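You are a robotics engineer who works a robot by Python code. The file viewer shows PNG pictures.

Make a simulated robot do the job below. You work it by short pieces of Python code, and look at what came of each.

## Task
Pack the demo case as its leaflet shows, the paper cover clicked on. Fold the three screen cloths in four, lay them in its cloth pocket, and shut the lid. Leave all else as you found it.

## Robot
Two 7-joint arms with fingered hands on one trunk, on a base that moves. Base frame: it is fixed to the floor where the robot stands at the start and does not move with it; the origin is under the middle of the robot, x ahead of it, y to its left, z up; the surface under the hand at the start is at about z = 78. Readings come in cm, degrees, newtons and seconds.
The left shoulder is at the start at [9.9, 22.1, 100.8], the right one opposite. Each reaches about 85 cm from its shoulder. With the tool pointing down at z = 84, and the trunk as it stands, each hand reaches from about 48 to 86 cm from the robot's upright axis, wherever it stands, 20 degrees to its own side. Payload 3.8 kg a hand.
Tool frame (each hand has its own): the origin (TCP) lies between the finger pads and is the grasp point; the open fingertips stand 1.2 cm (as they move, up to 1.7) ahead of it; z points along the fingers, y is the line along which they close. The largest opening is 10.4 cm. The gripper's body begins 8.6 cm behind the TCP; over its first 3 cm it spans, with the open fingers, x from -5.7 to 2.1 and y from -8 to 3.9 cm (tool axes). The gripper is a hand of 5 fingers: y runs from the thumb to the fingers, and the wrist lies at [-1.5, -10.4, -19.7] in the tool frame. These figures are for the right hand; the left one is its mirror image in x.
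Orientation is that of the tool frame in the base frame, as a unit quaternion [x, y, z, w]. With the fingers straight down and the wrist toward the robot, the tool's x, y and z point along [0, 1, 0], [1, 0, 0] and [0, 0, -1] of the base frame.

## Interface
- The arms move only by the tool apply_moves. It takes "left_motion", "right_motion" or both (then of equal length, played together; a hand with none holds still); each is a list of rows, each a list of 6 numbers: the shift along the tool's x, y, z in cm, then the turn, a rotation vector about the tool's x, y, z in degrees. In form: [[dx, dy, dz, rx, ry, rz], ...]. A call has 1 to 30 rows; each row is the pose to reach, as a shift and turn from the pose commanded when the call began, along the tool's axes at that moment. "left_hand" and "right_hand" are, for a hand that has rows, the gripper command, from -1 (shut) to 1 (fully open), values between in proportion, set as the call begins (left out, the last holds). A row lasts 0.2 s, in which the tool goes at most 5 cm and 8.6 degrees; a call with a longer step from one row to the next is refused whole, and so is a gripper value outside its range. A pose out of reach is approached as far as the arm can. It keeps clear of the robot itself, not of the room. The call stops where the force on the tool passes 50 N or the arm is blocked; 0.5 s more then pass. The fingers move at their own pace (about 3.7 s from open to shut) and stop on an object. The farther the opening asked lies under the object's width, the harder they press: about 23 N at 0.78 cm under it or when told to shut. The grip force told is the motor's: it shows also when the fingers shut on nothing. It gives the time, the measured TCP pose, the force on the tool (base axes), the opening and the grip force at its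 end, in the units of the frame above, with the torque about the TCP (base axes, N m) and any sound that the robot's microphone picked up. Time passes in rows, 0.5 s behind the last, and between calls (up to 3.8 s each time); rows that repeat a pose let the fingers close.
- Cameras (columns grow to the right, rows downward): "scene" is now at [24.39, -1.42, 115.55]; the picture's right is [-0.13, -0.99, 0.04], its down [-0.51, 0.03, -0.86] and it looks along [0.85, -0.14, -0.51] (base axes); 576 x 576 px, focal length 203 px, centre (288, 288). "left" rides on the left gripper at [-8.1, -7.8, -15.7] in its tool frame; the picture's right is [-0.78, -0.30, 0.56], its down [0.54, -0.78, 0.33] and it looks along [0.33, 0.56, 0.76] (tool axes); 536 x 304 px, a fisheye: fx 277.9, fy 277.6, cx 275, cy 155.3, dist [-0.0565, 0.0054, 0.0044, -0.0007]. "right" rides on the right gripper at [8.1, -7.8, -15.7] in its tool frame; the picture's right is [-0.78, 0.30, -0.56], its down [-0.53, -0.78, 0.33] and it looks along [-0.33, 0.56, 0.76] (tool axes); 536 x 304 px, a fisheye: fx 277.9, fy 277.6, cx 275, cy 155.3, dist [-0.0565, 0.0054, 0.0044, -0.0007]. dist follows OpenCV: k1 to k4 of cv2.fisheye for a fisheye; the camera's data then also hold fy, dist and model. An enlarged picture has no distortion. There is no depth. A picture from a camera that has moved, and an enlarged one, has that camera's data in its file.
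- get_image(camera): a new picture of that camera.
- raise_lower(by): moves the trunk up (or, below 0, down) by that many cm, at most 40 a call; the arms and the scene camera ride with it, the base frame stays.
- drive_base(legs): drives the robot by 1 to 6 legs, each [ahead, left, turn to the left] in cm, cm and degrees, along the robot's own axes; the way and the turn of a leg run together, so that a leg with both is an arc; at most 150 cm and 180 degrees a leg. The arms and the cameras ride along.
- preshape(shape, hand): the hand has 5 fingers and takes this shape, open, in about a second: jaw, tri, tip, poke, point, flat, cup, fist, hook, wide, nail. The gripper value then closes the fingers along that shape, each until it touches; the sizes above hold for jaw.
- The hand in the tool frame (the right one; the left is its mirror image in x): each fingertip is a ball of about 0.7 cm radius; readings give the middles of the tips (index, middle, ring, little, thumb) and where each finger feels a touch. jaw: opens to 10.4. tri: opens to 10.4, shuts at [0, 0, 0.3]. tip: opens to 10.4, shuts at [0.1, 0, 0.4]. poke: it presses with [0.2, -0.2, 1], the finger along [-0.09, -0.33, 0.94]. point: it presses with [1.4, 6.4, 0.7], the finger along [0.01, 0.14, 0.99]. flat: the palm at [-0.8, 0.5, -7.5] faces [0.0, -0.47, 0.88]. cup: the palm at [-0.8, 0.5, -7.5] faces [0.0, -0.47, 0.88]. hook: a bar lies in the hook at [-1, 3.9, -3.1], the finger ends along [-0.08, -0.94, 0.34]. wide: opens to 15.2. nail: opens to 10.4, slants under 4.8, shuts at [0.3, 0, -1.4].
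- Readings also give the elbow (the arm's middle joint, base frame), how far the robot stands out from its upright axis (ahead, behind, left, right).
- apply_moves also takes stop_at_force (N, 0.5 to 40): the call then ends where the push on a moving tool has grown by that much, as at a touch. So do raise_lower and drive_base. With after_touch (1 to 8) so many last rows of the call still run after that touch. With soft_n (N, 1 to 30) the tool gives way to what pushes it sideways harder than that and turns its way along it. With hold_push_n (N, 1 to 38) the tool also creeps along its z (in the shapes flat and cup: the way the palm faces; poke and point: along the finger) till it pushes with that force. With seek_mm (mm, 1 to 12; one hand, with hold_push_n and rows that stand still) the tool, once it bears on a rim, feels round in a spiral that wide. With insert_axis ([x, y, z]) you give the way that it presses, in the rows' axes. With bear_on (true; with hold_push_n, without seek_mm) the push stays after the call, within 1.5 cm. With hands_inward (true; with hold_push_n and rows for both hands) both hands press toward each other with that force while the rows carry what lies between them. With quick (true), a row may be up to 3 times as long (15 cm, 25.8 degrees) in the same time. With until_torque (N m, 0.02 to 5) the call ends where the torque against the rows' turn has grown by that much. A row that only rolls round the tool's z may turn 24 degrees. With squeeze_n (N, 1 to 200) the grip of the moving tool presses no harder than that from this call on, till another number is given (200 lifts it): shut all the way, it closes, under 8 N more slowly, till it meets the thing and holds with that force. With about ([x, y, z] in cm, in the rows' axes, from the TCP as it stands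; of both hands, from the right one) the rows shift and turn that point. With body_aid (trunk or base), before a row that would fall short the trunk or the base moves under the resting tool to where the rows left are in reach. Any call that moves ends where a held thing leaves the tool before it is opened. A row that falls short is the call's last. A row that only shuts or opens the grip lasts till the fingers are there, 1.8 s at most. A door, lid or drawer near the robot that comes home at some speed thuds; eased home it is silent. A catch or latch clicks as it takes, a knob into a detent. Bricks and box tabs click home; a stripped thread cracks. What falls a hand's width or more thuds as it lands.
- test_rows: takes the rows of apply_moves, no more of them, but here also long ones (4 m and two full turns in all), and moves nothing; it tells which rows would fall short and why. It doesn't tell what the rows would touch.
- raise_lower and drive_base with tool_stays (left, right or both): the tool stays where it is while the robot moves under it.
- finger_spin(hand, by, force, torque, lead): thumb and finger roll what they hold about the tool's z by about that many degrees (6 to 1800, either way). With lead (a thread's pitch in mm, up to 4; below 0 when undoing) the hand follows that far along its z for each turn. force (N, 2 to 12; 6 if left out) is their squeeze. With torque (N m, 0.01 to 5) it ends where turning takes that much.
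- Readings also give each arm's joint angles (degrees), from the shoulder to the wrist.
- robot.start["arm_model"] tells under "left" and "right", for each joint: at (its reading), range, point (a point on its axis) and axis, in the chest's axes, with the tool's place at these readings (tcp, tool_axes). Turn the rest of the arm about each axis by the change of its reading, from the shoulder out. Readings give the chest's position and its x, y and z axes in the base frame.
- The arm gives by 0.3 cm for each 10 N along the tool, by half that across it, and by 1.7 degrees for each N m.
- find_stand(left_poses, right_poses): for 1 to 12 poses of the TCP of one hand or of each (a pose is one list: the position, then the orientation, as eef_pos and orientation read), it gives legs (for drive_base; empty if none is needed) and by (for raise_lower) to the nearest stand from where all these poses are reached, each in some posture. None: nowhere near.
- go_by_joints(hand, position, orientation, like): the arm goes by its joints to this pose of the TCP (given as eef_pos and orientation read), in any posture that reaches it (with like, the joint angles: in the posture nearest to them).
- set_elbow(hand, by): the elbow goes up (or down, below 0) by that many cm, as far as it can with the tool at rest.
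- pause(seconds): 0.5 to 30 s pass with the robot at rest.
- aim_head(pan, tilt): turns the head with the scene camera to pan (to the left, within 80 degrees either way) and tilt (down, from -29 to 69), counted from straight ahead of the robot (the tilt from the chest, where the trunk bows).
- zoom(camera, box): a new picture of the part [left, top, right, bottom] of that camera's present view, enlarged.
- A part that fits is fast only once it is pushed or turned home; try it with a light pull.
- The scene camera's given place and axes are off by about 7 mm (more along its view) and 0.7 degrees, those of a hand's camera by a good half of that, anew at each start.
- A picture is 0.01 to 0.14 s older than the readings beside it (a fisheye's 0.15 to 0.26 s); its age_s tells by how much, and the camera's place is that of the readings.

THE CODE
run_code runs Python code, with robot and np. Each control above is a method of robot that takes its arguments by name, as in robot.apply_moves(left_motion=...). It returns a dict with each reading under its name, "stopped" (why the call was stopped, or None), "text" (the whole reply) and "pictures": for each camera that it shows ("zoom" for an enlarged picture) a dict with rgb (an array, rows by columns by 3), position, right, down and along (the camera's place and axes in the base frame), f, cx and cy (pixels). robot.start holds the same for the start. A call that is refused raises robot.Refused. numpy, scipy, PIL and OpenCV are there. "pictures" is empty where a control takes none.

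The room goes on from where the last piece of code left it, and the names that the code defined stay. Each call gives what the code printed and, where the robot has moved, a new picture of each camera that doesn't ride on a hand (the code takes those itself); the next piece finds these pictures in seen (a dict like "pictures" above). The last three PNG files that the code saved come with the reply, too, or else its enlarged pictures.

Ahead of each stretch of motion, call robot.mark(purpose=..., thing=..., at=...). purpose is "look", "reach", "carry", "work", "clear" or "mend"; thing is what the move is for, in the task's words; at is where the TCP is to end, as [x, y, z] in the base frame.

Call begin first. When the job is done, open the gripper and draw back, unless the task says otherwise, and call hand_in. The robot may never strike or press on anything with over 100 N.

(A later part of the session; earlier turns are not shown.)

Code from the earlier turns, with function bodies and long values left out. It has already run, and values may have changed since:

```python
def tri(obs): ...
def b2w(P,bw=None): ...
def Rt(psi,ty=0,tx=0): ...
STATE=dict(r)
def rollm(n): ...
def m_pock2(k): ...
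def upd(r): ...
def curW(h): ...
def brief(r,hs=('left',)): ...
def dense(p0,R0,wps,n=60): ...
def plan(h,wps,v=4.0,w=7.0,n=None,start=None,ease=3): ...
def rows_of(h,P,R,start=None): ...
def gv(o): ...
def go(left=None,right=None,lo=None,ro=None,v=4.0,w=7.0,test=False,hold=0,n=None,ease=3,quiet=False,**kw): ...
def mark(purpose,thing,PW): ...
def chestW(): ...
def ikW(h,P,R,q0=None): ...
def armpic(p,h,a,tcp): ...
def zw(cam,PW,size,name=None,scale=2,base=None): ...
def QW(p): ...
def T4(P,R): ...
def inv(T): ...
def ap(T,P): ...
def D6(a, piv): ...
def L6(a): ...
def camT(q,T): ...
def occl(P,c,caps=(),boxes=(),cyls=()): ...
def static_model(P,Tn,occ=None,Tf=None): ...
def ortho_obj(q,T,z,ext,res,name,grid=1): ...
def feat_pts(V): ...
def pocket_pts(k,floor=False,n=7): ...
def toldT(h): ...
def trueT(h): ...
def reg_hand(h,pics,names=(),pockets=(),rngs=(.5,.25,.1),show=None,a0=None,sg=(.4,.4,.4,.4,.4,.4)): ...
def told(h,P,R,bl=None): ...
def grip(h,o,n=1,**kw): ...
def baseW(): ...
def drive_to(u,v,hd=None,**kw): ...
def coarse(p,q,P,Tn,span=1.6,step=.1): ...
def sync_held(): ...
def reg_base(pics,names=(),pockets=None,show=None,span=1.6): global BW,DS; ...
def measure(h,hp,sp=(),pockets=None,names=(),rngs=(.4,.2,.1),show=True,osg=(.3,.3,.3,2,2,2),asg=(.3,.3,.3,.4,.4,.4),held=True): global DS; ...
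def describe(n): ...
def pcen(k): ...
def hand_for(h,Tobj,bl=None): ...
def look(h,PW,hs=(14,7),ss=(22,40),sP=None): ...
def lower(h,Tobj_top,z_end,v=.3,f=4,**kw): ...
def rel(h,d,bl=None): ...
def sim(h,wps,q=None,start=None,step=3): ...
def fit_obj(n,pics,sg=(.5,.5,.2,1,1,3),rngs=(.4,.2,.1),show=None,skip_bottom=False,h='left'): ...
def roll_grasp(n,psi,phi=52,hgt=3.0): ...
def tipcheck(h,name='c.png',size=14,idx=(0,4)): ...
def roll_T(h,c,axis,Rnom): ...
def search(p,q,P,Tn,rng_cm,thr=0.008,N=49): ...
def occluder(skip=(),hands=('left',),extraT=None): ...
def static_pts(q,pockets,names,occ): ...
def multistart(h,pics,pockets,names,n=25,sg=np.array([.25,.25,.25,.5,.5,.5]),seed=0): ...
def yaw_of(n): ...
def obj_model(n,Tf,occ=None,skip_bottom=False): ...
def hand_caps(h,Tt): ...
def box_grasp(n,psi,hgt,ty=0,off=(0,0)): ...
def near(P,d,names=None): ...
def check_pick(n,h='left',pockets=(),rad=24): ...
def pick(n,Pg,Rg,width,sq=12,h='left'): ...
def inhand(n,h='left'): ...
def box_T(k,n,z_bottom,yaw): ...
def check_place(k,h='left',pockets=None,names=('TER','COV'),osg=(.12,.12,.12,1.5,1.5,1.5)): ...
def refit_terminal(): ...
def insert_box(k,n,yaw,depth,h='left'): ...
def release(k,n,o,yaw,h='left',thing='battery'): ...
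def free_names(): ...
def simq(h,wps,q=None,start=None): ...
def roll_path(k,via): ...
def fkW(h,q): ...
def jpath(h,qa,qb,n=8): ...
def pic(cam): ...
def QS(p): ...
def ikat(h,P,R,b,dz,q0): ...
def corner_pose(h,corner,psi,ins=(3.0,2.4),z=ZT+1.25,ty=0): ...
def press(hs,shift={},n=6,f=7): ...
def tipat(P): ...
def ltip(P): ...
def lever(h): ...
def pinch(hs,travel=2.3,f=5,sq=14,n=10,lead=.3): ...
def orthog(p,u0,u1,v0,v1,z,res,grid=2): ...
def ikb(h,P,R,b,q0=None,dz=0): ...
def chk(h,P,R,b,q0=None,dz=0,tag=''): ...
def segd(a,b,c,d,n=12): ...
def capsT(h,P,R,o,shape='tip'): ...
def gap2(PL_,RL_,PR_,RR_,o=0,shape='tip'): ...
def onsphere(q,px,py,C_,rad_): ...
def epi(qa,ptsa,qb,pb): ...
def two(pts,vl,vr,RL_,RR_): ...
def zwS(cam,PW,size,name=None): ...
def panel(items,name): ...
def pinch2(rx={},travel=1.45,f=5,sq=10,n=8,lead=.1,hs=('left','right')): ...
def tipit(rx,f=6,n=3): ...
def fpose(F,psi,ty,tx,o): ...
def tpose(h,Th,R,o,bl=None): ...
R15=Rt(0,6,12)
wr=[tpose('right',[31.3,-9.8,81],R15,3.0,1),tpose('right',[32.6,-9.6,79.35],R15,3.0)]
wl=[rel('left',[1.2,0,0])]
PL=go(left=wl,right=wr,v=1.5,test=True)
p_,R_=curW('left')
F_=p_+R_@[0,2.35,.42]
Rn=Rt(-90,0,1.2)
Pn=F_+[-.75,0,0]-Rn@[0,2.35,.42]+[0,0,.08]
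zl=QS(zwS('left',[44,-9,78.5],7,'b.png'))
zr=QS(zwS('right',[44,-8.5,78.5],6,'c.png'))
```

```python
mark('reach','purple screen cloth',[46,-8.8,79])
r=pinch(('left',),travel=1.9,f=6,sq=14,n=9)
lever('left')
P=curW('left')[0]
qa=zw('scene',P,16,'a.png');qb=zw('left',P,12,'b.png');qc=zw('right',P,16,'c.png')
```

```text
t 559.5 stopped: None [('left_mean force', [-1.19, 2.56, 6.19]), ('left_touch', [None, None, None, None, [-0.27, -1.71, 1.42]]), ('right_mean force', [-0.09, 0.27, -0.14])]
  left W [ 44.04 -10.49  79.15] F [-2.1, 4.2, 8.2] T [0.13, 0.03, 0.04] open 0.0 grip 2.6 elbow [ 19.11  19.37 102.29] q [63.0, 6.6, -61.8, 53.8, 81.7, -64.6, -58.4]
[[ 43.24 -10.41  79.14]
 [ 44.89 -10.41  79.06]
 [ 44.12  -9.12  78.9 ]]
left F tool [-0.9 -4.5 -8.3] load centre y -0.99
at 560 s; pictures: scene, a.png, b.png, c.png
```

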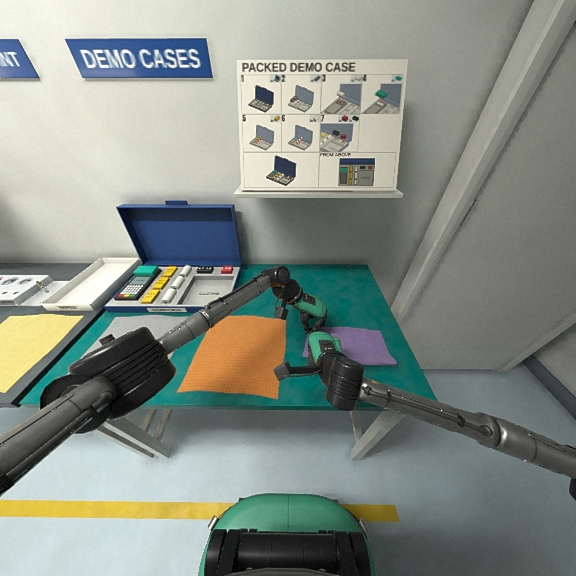

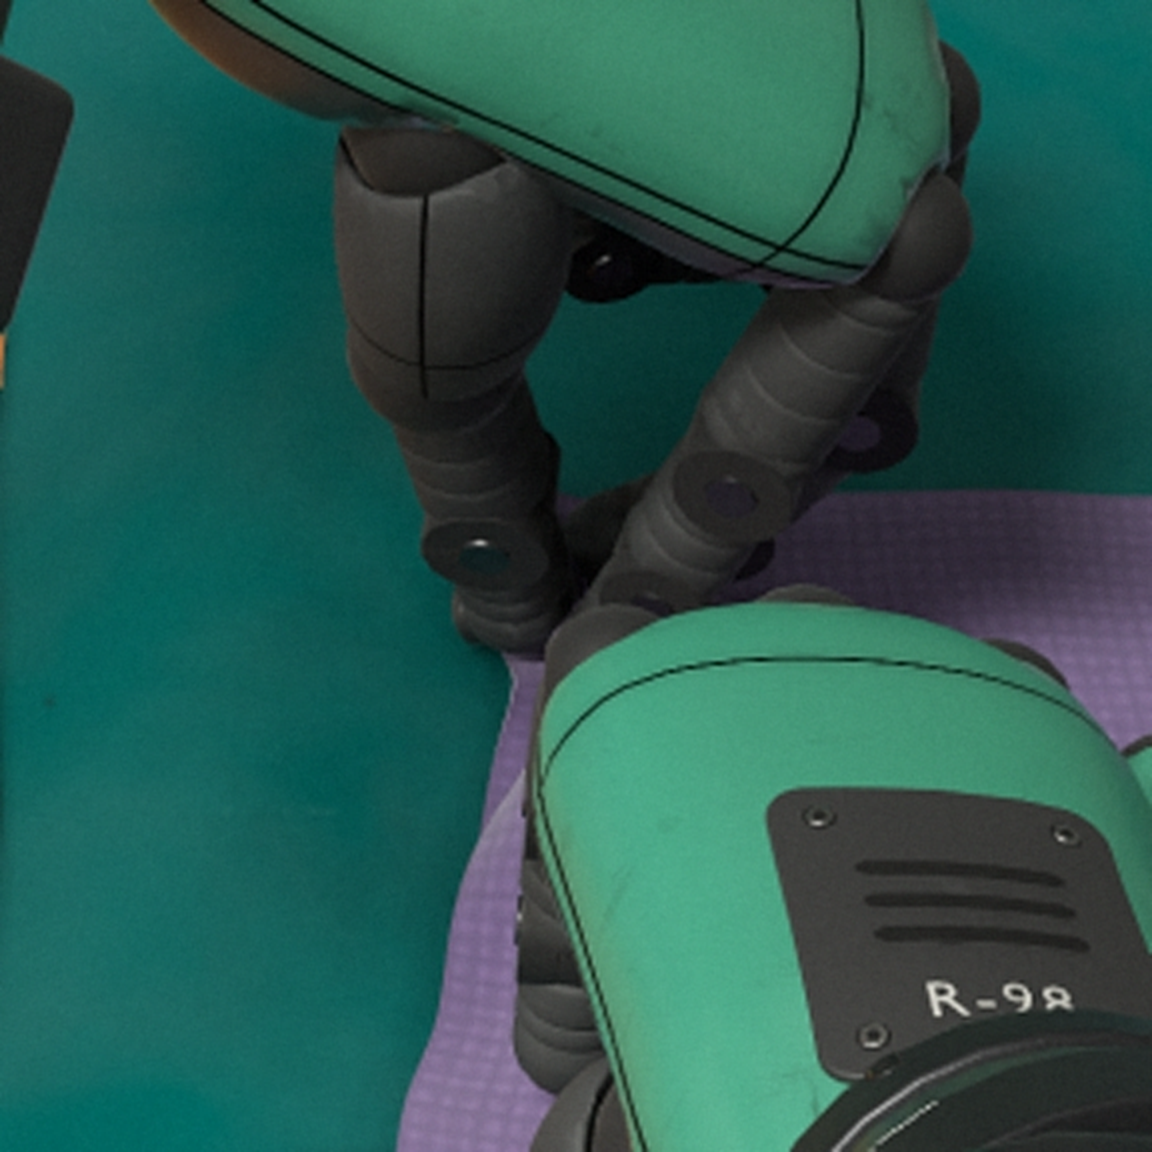

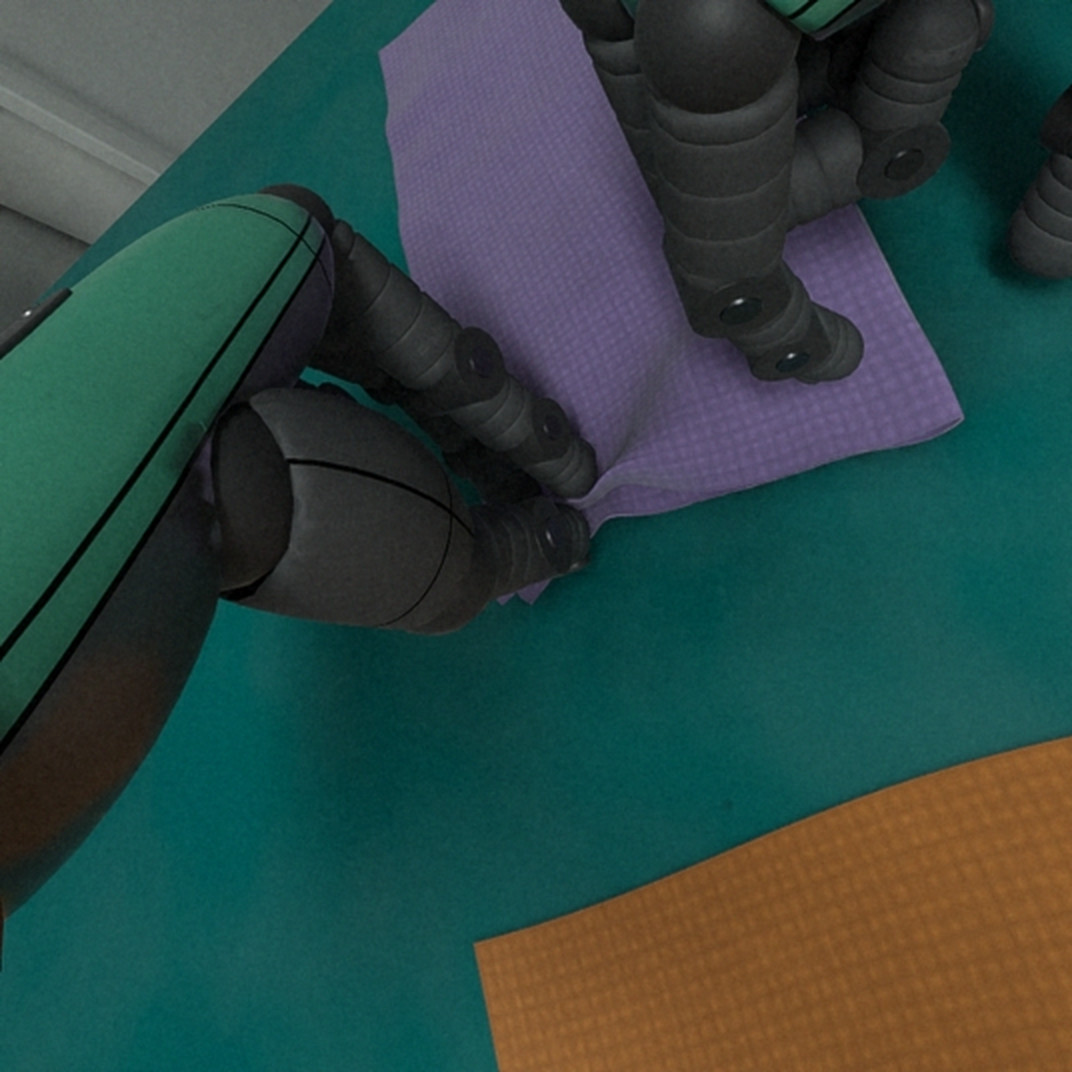

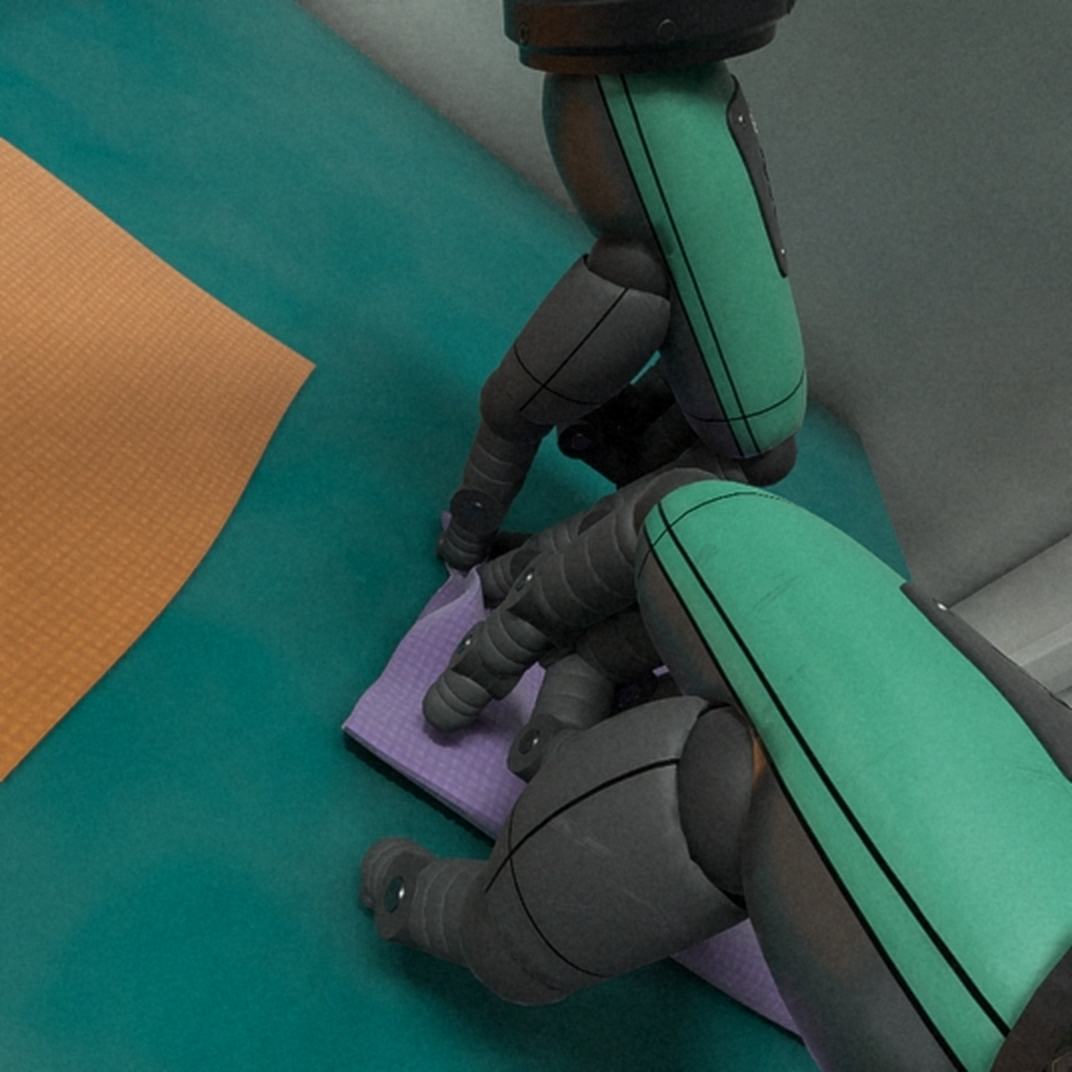

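```python
q0=zw('left',[43.6,-9.3,78.6],4.5,'c.png')
P,R=curW('left');PR,RR=curW('right')
mark('work','purple screen cloth',P+[0,0,3])
r=go(left=[(P+[0,0,3.0],R)],right=[(PR+[-1.5,0,3.5],RR)],v=1.0,hold=1)
P=curW('left')[0]
qa=zw('right',P+[-1,1,-1],10,'a.png');qb=zw('left',P+[-1,1,-1],10,'b.png')
```

```text
t 562.0 stopped: None []
  left W [ 44.04 -10.62  81.72] F [-0.5, 0.1, -0.2] T [-0.04, -0.06, 0.04] open 0.0 grip 14.1 elbow [ 19.39  20.02 102.88] q [64.3, 8.0, -61.1, 57.7, 81.4, -66.7, -55.1]
  right W [33.17 -9.69 83.32] F [-0.1, -0.1, -0.3] T [0.04, -0.06, 0.03] open 2.8 grip 0.0 elbow [  8.07 -44.06  99.31] q [42.2, 44.2, -70.5, 127.8, 1.1, -78.3, 80.7]
at 564 s; pictures: scene, c.png, a.png, b.png
```

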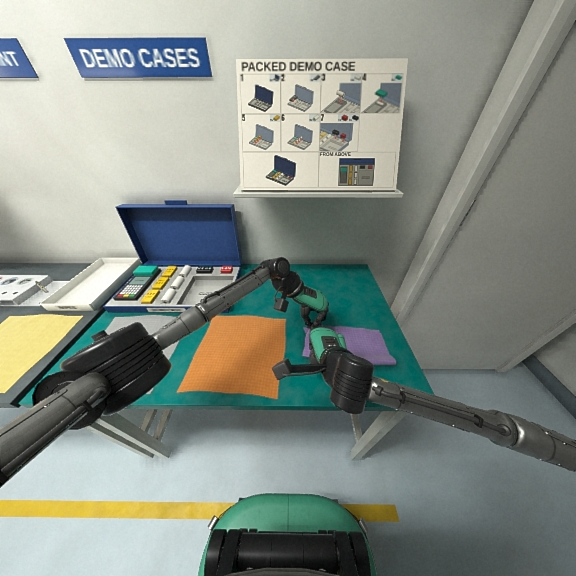

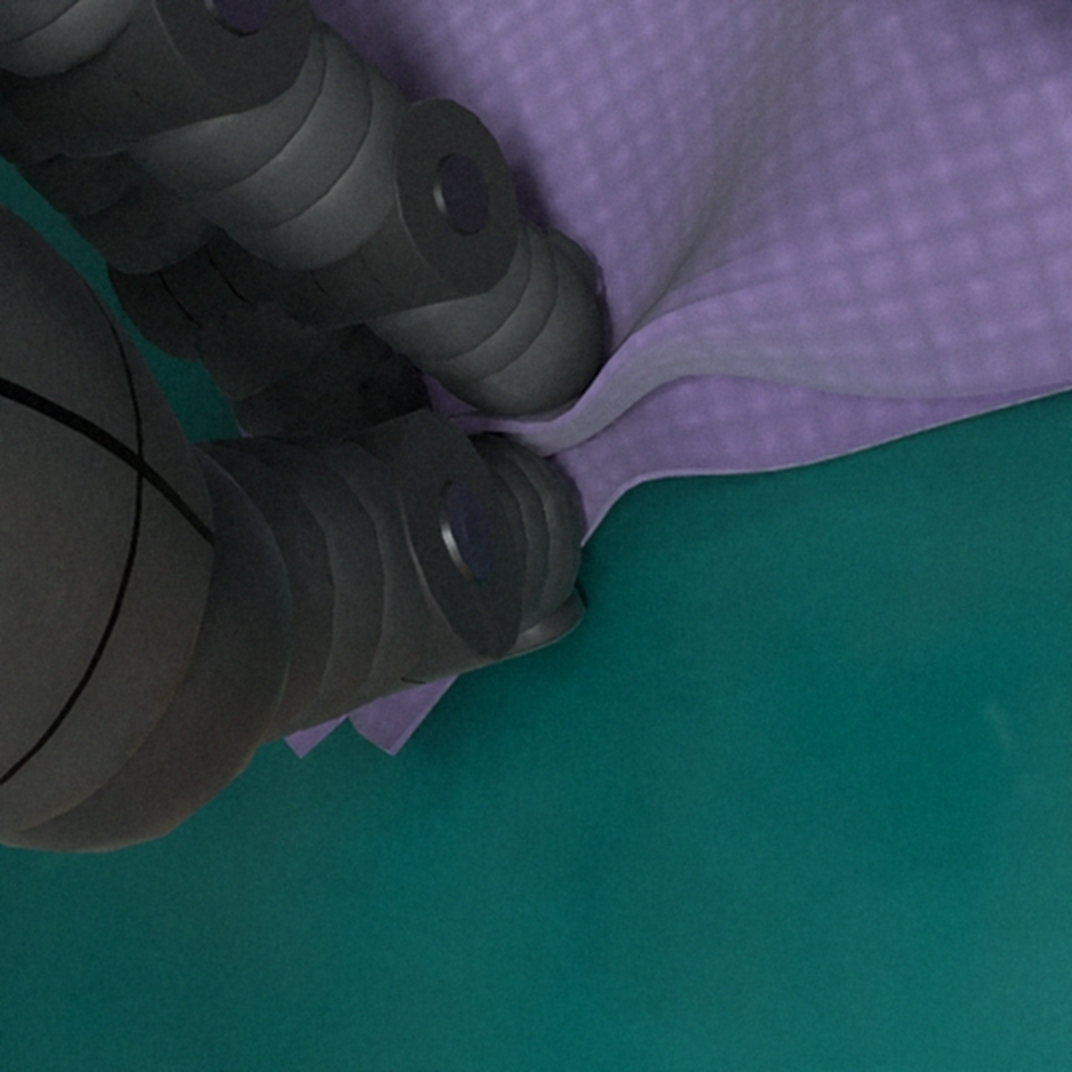

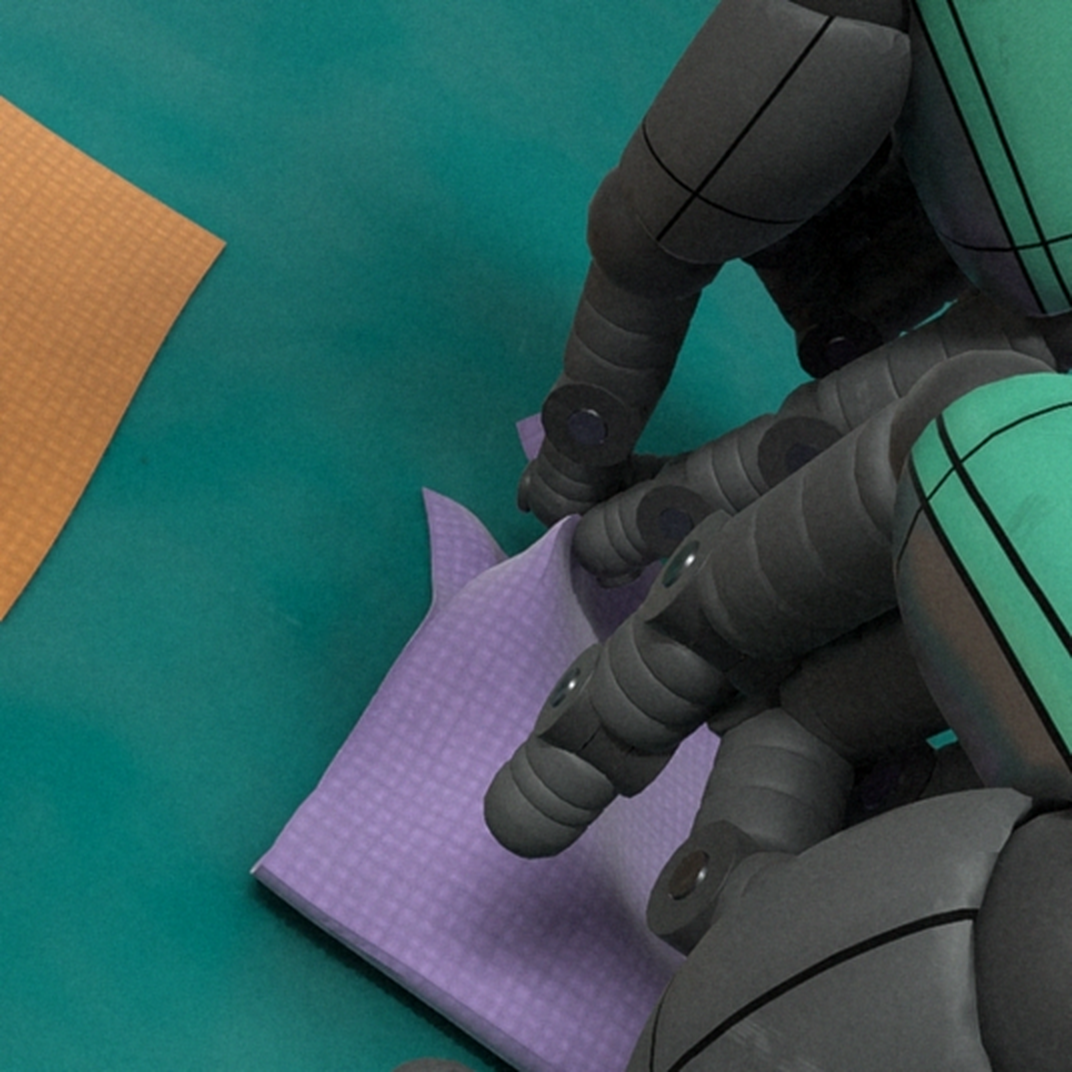

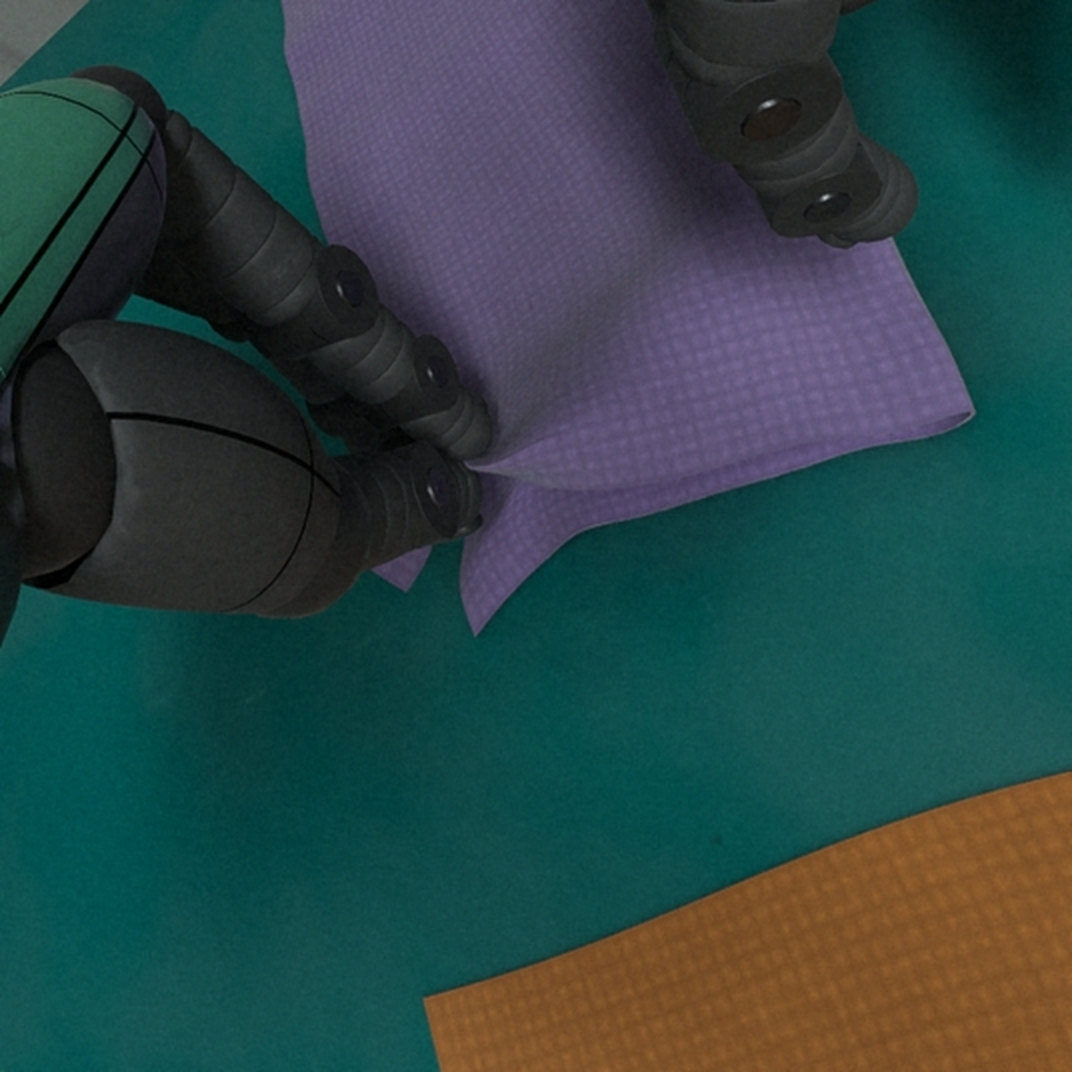

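```python
qs=zw('scene',[43,-8,79],12,'c.png')
print(tri([(qa,423/2,487/2),(qb,474/2,635/2)]))
print(tri([(qa,250/2,872/2),(qb,975/2,412/2)]))
print(tri([(qa,516/2,422/2),(qb,407/2,591/2)]))
print(tri([(qa,313/2,366/2),(qb,424/2,997/2)]))
q1=zw('right',[45,-8,79],5,'a.png');q2=zw('left',[45,-8,79],6,'b.png')
```

```text
(array([46.55,  4.94, 78.16]), [0.07517246013187946, 0.07517246013188209])
(array([35.98,  2.73, 79.43]), [0.05407445631724604, 0.05407445631724584])
(array([46.43,  4.31, 80.88]), [0.06014954966124112, 0.06014954966124498])
(array([49.14, 10.1 , 76.8 ]), [1.6229071966969082, 1.6229071966969106])
at 564 s; pictures: c.png, a.png, b.png
```

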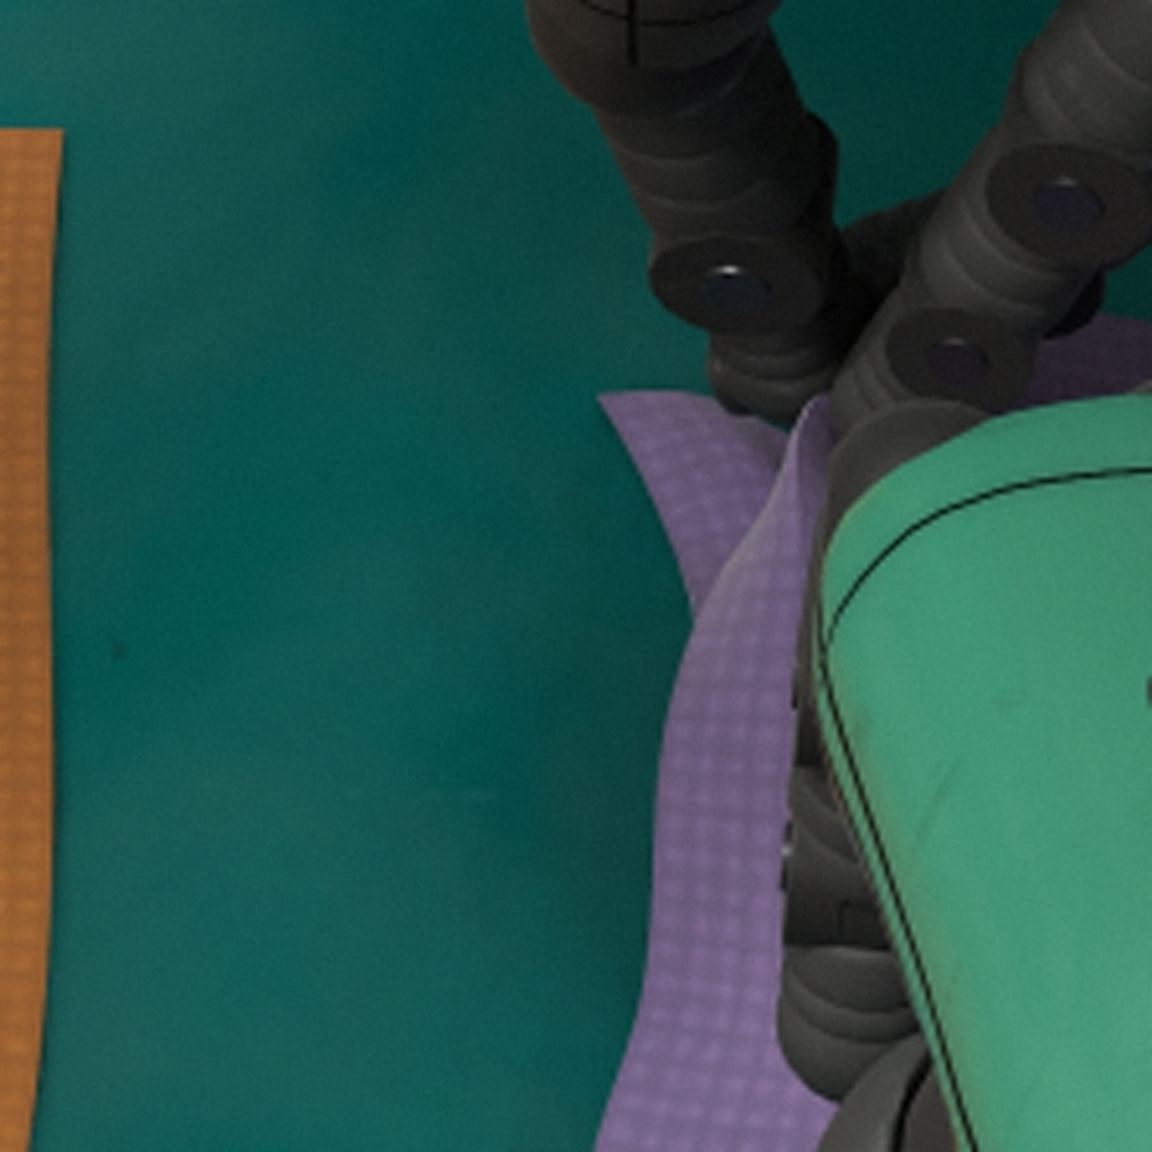

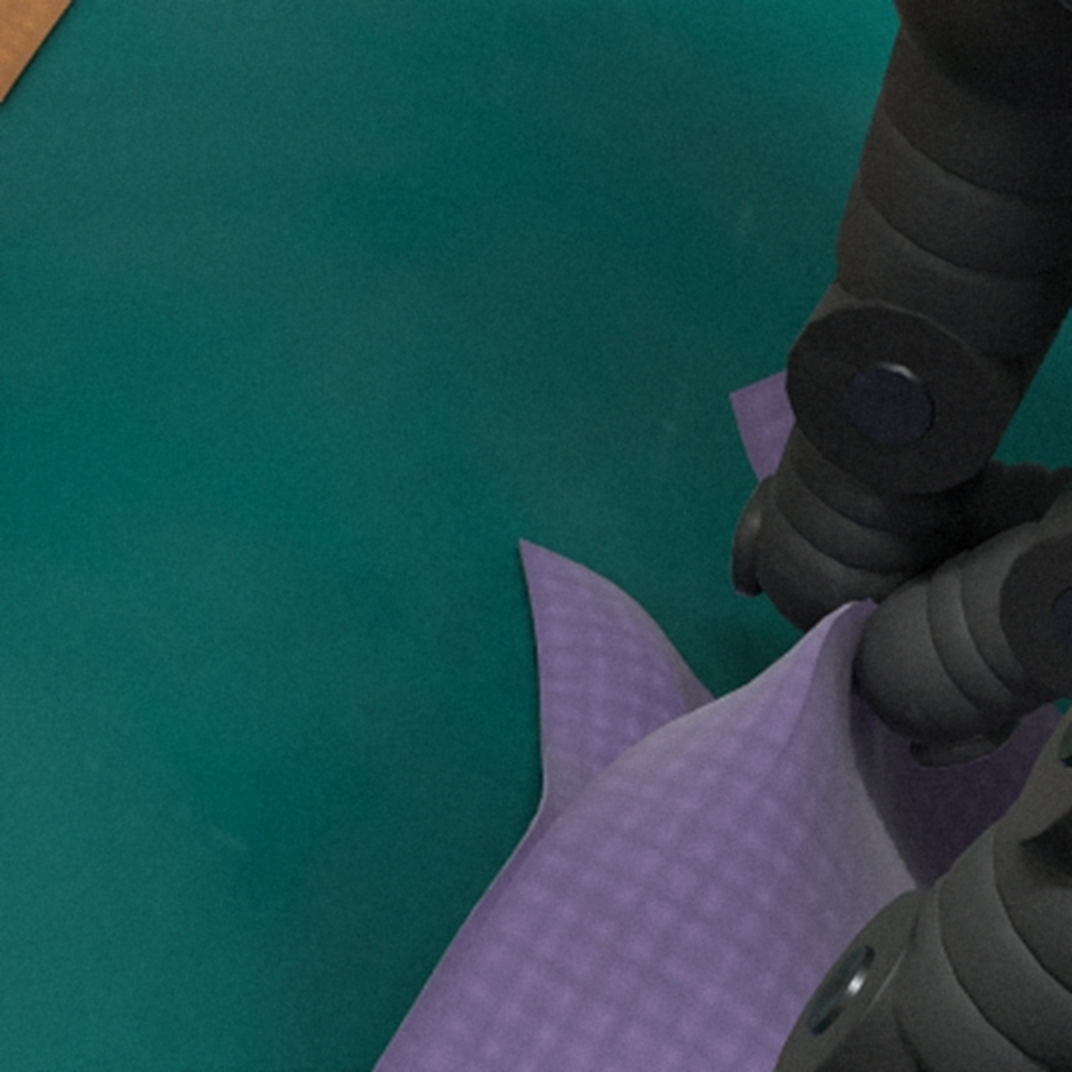

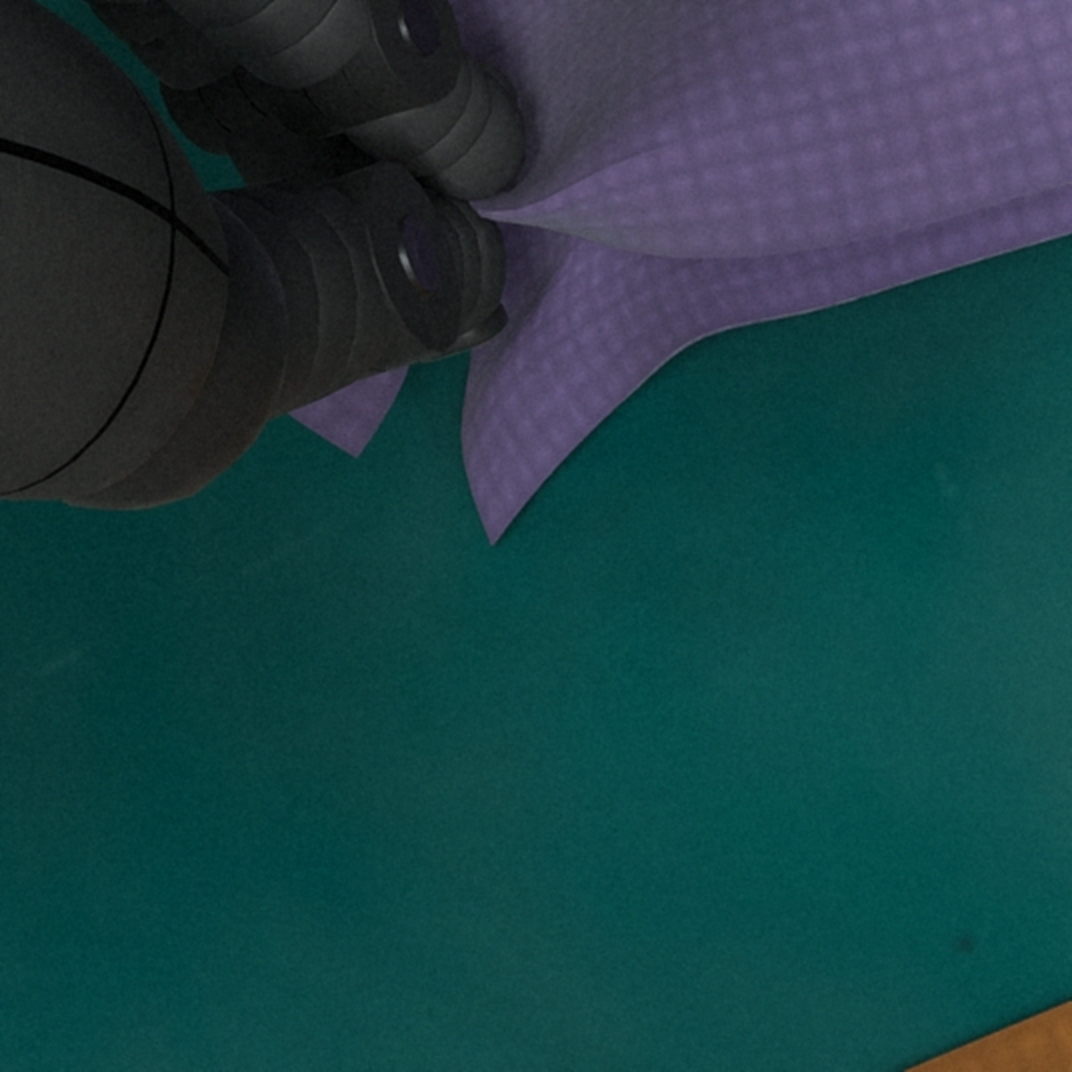

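```python
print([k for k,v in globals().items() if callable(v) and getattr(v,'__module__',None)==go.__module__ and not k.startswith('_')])
for psi in(0,-15,-30):
    for tx in(25,40):
        R=Rt(psi,0,tx);Pt=tpose('right',[36.5,-8.8,78.95],R,3.2)[0]
        chk('right',Pt,R,(-10.21,-3.41),tag='%d %d'%(psi,tx));print('    gap',gap2(*curW('left'),Pt,R,3,'tip'))
P,R=curW('left')
mark('work','purple screen cloth',P+[0,0,2])
r=go(left=[(P+[-.6,.3,1.9],R)],v=.6,hold=1)
qa=zw('right',[37,-8,79.5],10,'a.png');qb=zw('left',[38,-8,79.5],10,'b.png');qs=zw('scene',[39,-8,79],14,'c.png')
```

```text
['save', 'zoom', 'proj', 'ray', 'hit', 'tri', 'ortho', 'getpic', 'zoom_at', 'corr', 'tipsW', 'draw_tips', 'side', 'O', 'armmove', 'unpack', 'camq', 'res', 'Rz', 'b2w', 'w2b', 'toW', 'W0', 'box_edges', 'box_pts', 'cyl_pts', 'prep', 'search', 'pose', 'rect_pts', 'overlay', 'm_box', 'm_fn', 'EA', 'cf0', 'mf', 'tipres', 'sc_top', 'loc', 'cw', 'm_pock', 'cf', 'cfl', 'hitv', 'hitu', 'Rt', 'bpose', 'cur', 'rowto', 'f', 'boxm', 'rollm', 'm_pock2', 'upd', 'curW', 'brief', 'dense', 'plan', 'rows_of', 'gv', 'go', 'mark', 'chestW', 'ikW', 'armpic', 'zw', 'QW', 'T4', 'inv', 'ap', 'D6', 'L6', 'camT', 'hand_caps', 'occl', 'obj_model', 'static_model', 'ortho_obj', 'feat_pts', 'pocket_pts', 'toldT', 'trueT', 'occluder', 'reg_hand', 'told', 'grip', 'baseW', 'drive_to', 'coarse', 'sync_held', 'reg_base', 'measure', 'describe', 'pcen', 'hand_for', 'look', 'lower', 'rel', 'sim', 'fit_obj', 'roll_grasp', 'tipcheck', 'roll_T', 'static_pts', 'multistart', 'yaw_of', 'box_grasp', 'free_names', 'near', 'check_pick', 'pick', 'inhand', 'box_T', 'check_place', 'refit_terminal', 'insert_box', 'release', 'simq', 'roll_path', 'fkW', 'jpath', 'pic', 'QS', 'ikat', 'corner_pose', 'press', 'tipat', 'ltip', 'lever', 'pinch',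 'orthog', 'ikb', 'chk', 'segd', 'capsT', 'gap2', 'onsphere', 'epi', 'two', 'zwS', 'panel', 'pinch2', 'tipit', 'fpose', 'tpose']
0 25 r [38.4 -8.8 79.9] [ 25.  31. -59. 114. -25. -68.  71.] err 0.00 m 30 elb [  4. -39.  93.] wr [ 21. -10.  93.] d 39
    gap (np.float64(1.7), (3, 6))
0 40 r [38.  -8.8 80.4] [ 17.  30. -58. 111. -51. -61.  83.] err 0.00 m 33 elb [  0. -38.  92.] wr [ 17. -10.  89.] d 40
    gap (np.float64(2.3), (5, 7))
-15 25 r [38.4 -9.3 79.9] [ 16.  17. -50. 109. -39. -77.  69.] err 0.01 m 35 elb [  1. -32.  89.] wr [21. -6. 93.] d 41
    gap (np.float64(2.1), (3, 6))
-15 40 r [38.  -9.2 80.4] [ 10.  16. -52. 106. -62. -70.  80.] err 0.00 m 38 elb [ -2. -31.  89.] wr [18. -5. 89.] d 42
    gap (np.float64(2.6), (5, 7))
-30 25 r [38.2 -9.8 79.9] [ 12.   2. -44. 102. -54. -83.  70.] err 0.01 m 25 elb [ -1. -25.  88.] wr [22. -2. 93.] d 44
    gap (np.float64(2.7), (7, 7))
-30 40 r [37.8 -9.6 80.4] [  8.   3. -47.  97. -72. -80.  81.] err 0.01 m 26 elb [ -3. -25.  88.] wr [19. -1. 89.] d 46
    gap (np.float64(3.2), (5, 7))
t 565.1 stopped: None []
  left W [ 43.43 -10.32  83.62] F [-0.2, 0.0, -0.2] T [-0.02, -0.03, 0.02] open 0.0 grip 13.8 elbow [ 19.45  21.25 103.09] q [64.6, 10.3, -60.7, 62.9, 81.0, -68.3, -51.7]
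at 566 s; pictures: scene, a.png, b.png, c.png
```

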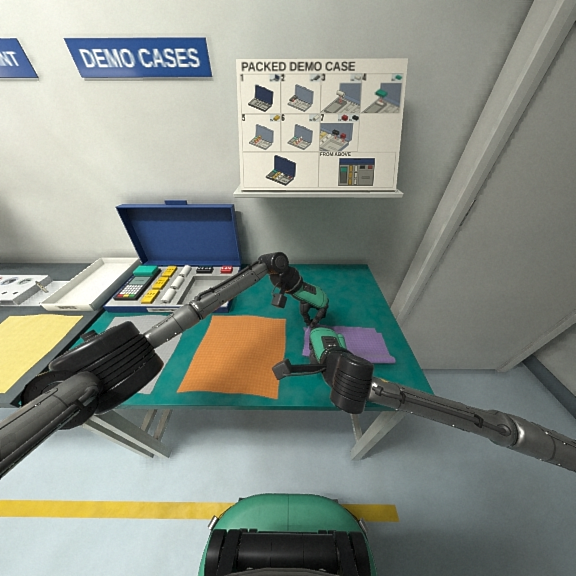

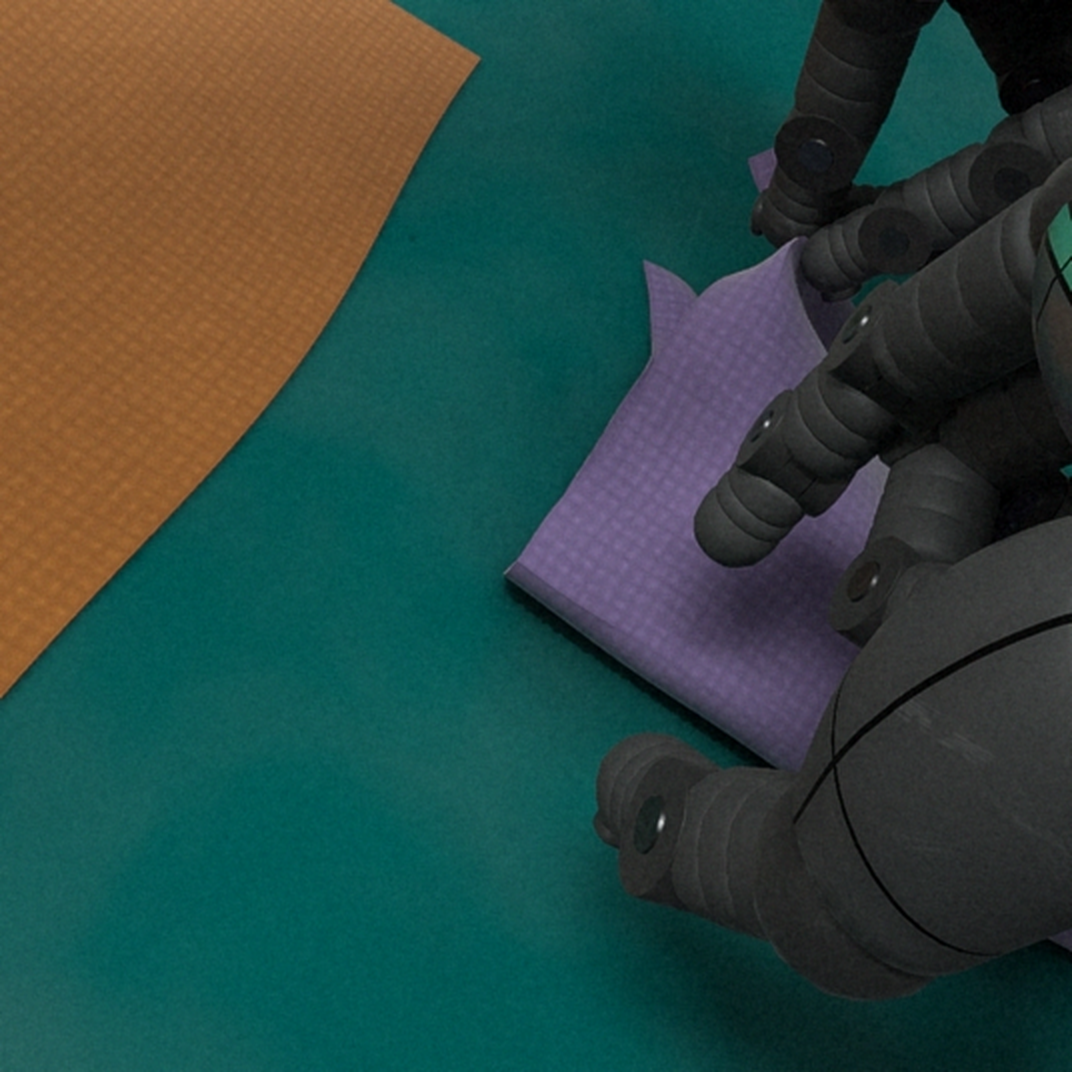

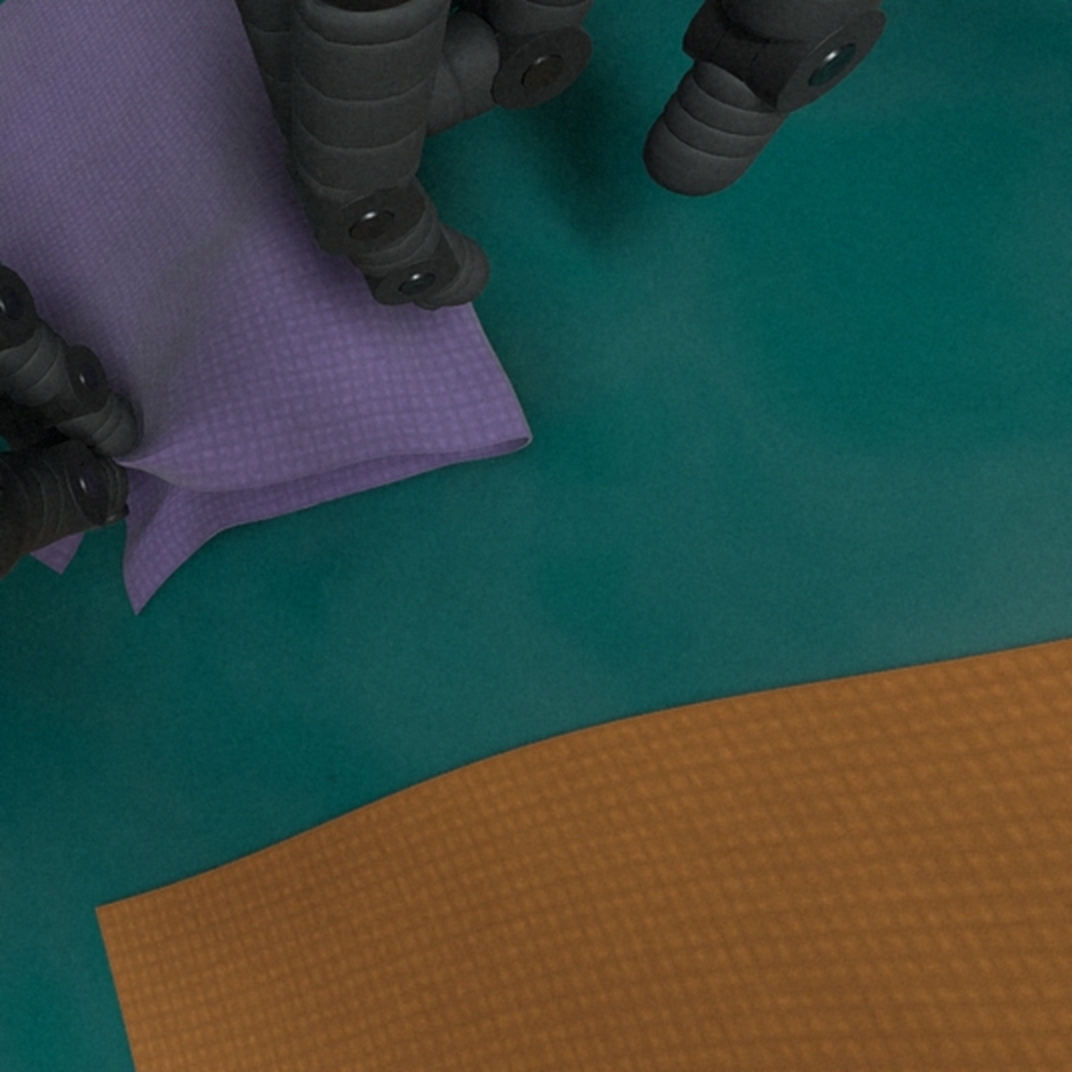

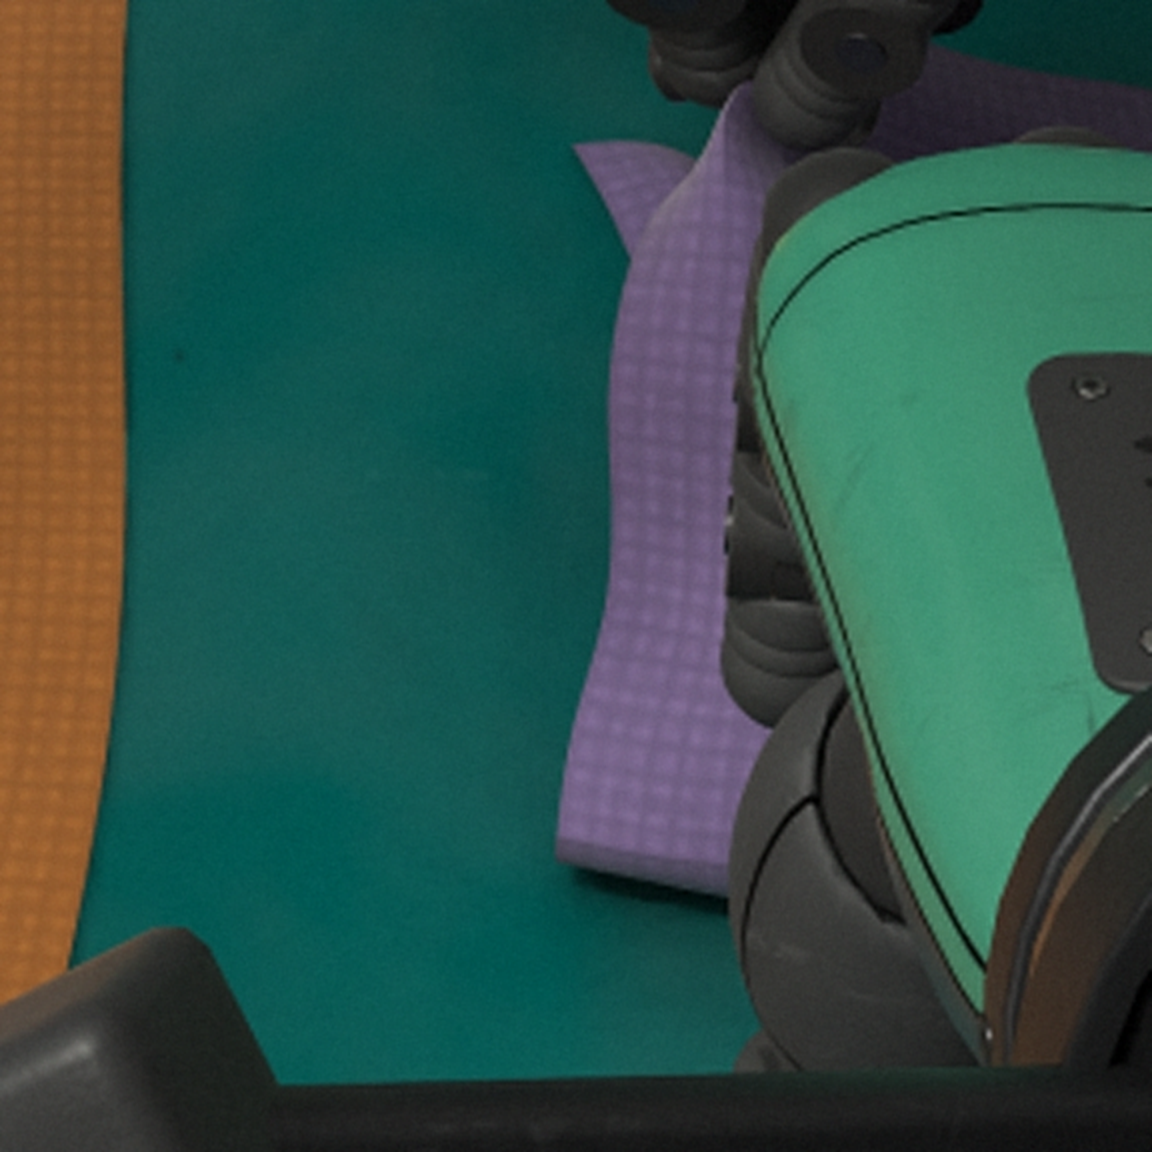

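```python
def T3(*obs):
    X,e=tri([(q,a/2,b/2) for q,a,b in obs]);X=b2w(X);print(X.round(2),np.round(e,2));return X
G=T3((qa,505,574),(qb,531,438))
T3((qa,505,574),(qb,531,438),(qs,557,850))
T3((qa,644,261),(qb,136,614))
T3((qa,644,261),(qb,136,614),(qs,572,144))
T3((qa,480,59),(qb,96,908))
```

```text
[35.24 -7.15 79.45] [0.07 0.07]
[35.29 -7.33 79.26] [0.1  0.2  0.25]
[45.83 -7.94 78.19] [0.1 0.1]
[46.08 -8.15 77.92] [0.08 0.25 0.27]
[49.49 -2.33 78.03] [0.17 0.17]
at 566 s; pictures: none, as the robot has not moved
```

```python
for o in(2.8,3.6):
  for tx in(15,25,32,40):
    R=Rt(-30,0,tx);Pt=np.array([36.4,-8.7,78.8])-R@np.array([0,-(o/2+.8),.3])
    C=capsT('right',Pt,R,o)
    print(o,tx,[(i,round(min(a[2],b[2])-r-78.07,1)) for i,(a,b,r) in enumerate(C) if min(a[2],b[2])-r<80.5],'finger',(Pt+R@np.array([0.1,o/2+.7,.4])).round(1))
print(STATE['right_fingertips'])
```

```text
2.8 15 [(4, np.float64(1.1)), (5, np.float64(-0.2)), (7, np.float64(0.9))] finger [ 40.1 -10.7  79.8]
2.8 25 [(3, np.float64(2.4)), (4, np.float64(0.9)), (5, np.float64(-0.2)), (7, np.float64(1.6))] finger [ 39.9 -10.6  80.5]
2.8 32 [(3, np.float64(1.9)), (4, np.float64(0.7)), (5, np.float64(-0.2)), (7, np.float64(2.1))] finger [ 39.7 -10.5  81. ]
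2.8 40 [(3, np.float64(1.3)), (4, np.float64(0.4)), (5, np.float64(-0.2))] finger [ 39.4 -10.3  81.5]
3.6 15 [(4, np.float64(1.1)), (5, np.float64(-0.2)), (7, np.float64(1.1))] finger [ 40.7 -11.1  80. ]
3.6 25 [(4, np.float64(0.9)), (5, np.float64(-0.2)), (7, np.float64(1.9))] finger [ 40.5 -10.9  80.9]
3.6 32 [(3, np.float64(2.0)), (4, np.float64(0.7)), (5, np.float64(-0.2))] finger [ 40.2 -10.8  81.4]
3.6 40 [(3, np.float64(1.5)), (4, np.float64(0.4)), (5, np.float64(-0.2))] finger [ 39.9 -10.6  82. ]
[[-0.02, 2.2, 0.45], [-0.93, -0.44, -4.71], [-2.48, -0.67, -5.58], [-3.68, -0.78, -6.13], [0.02, -2.26, 0.31]]
at 566 s; pictures: none, as the robot has not moved
```

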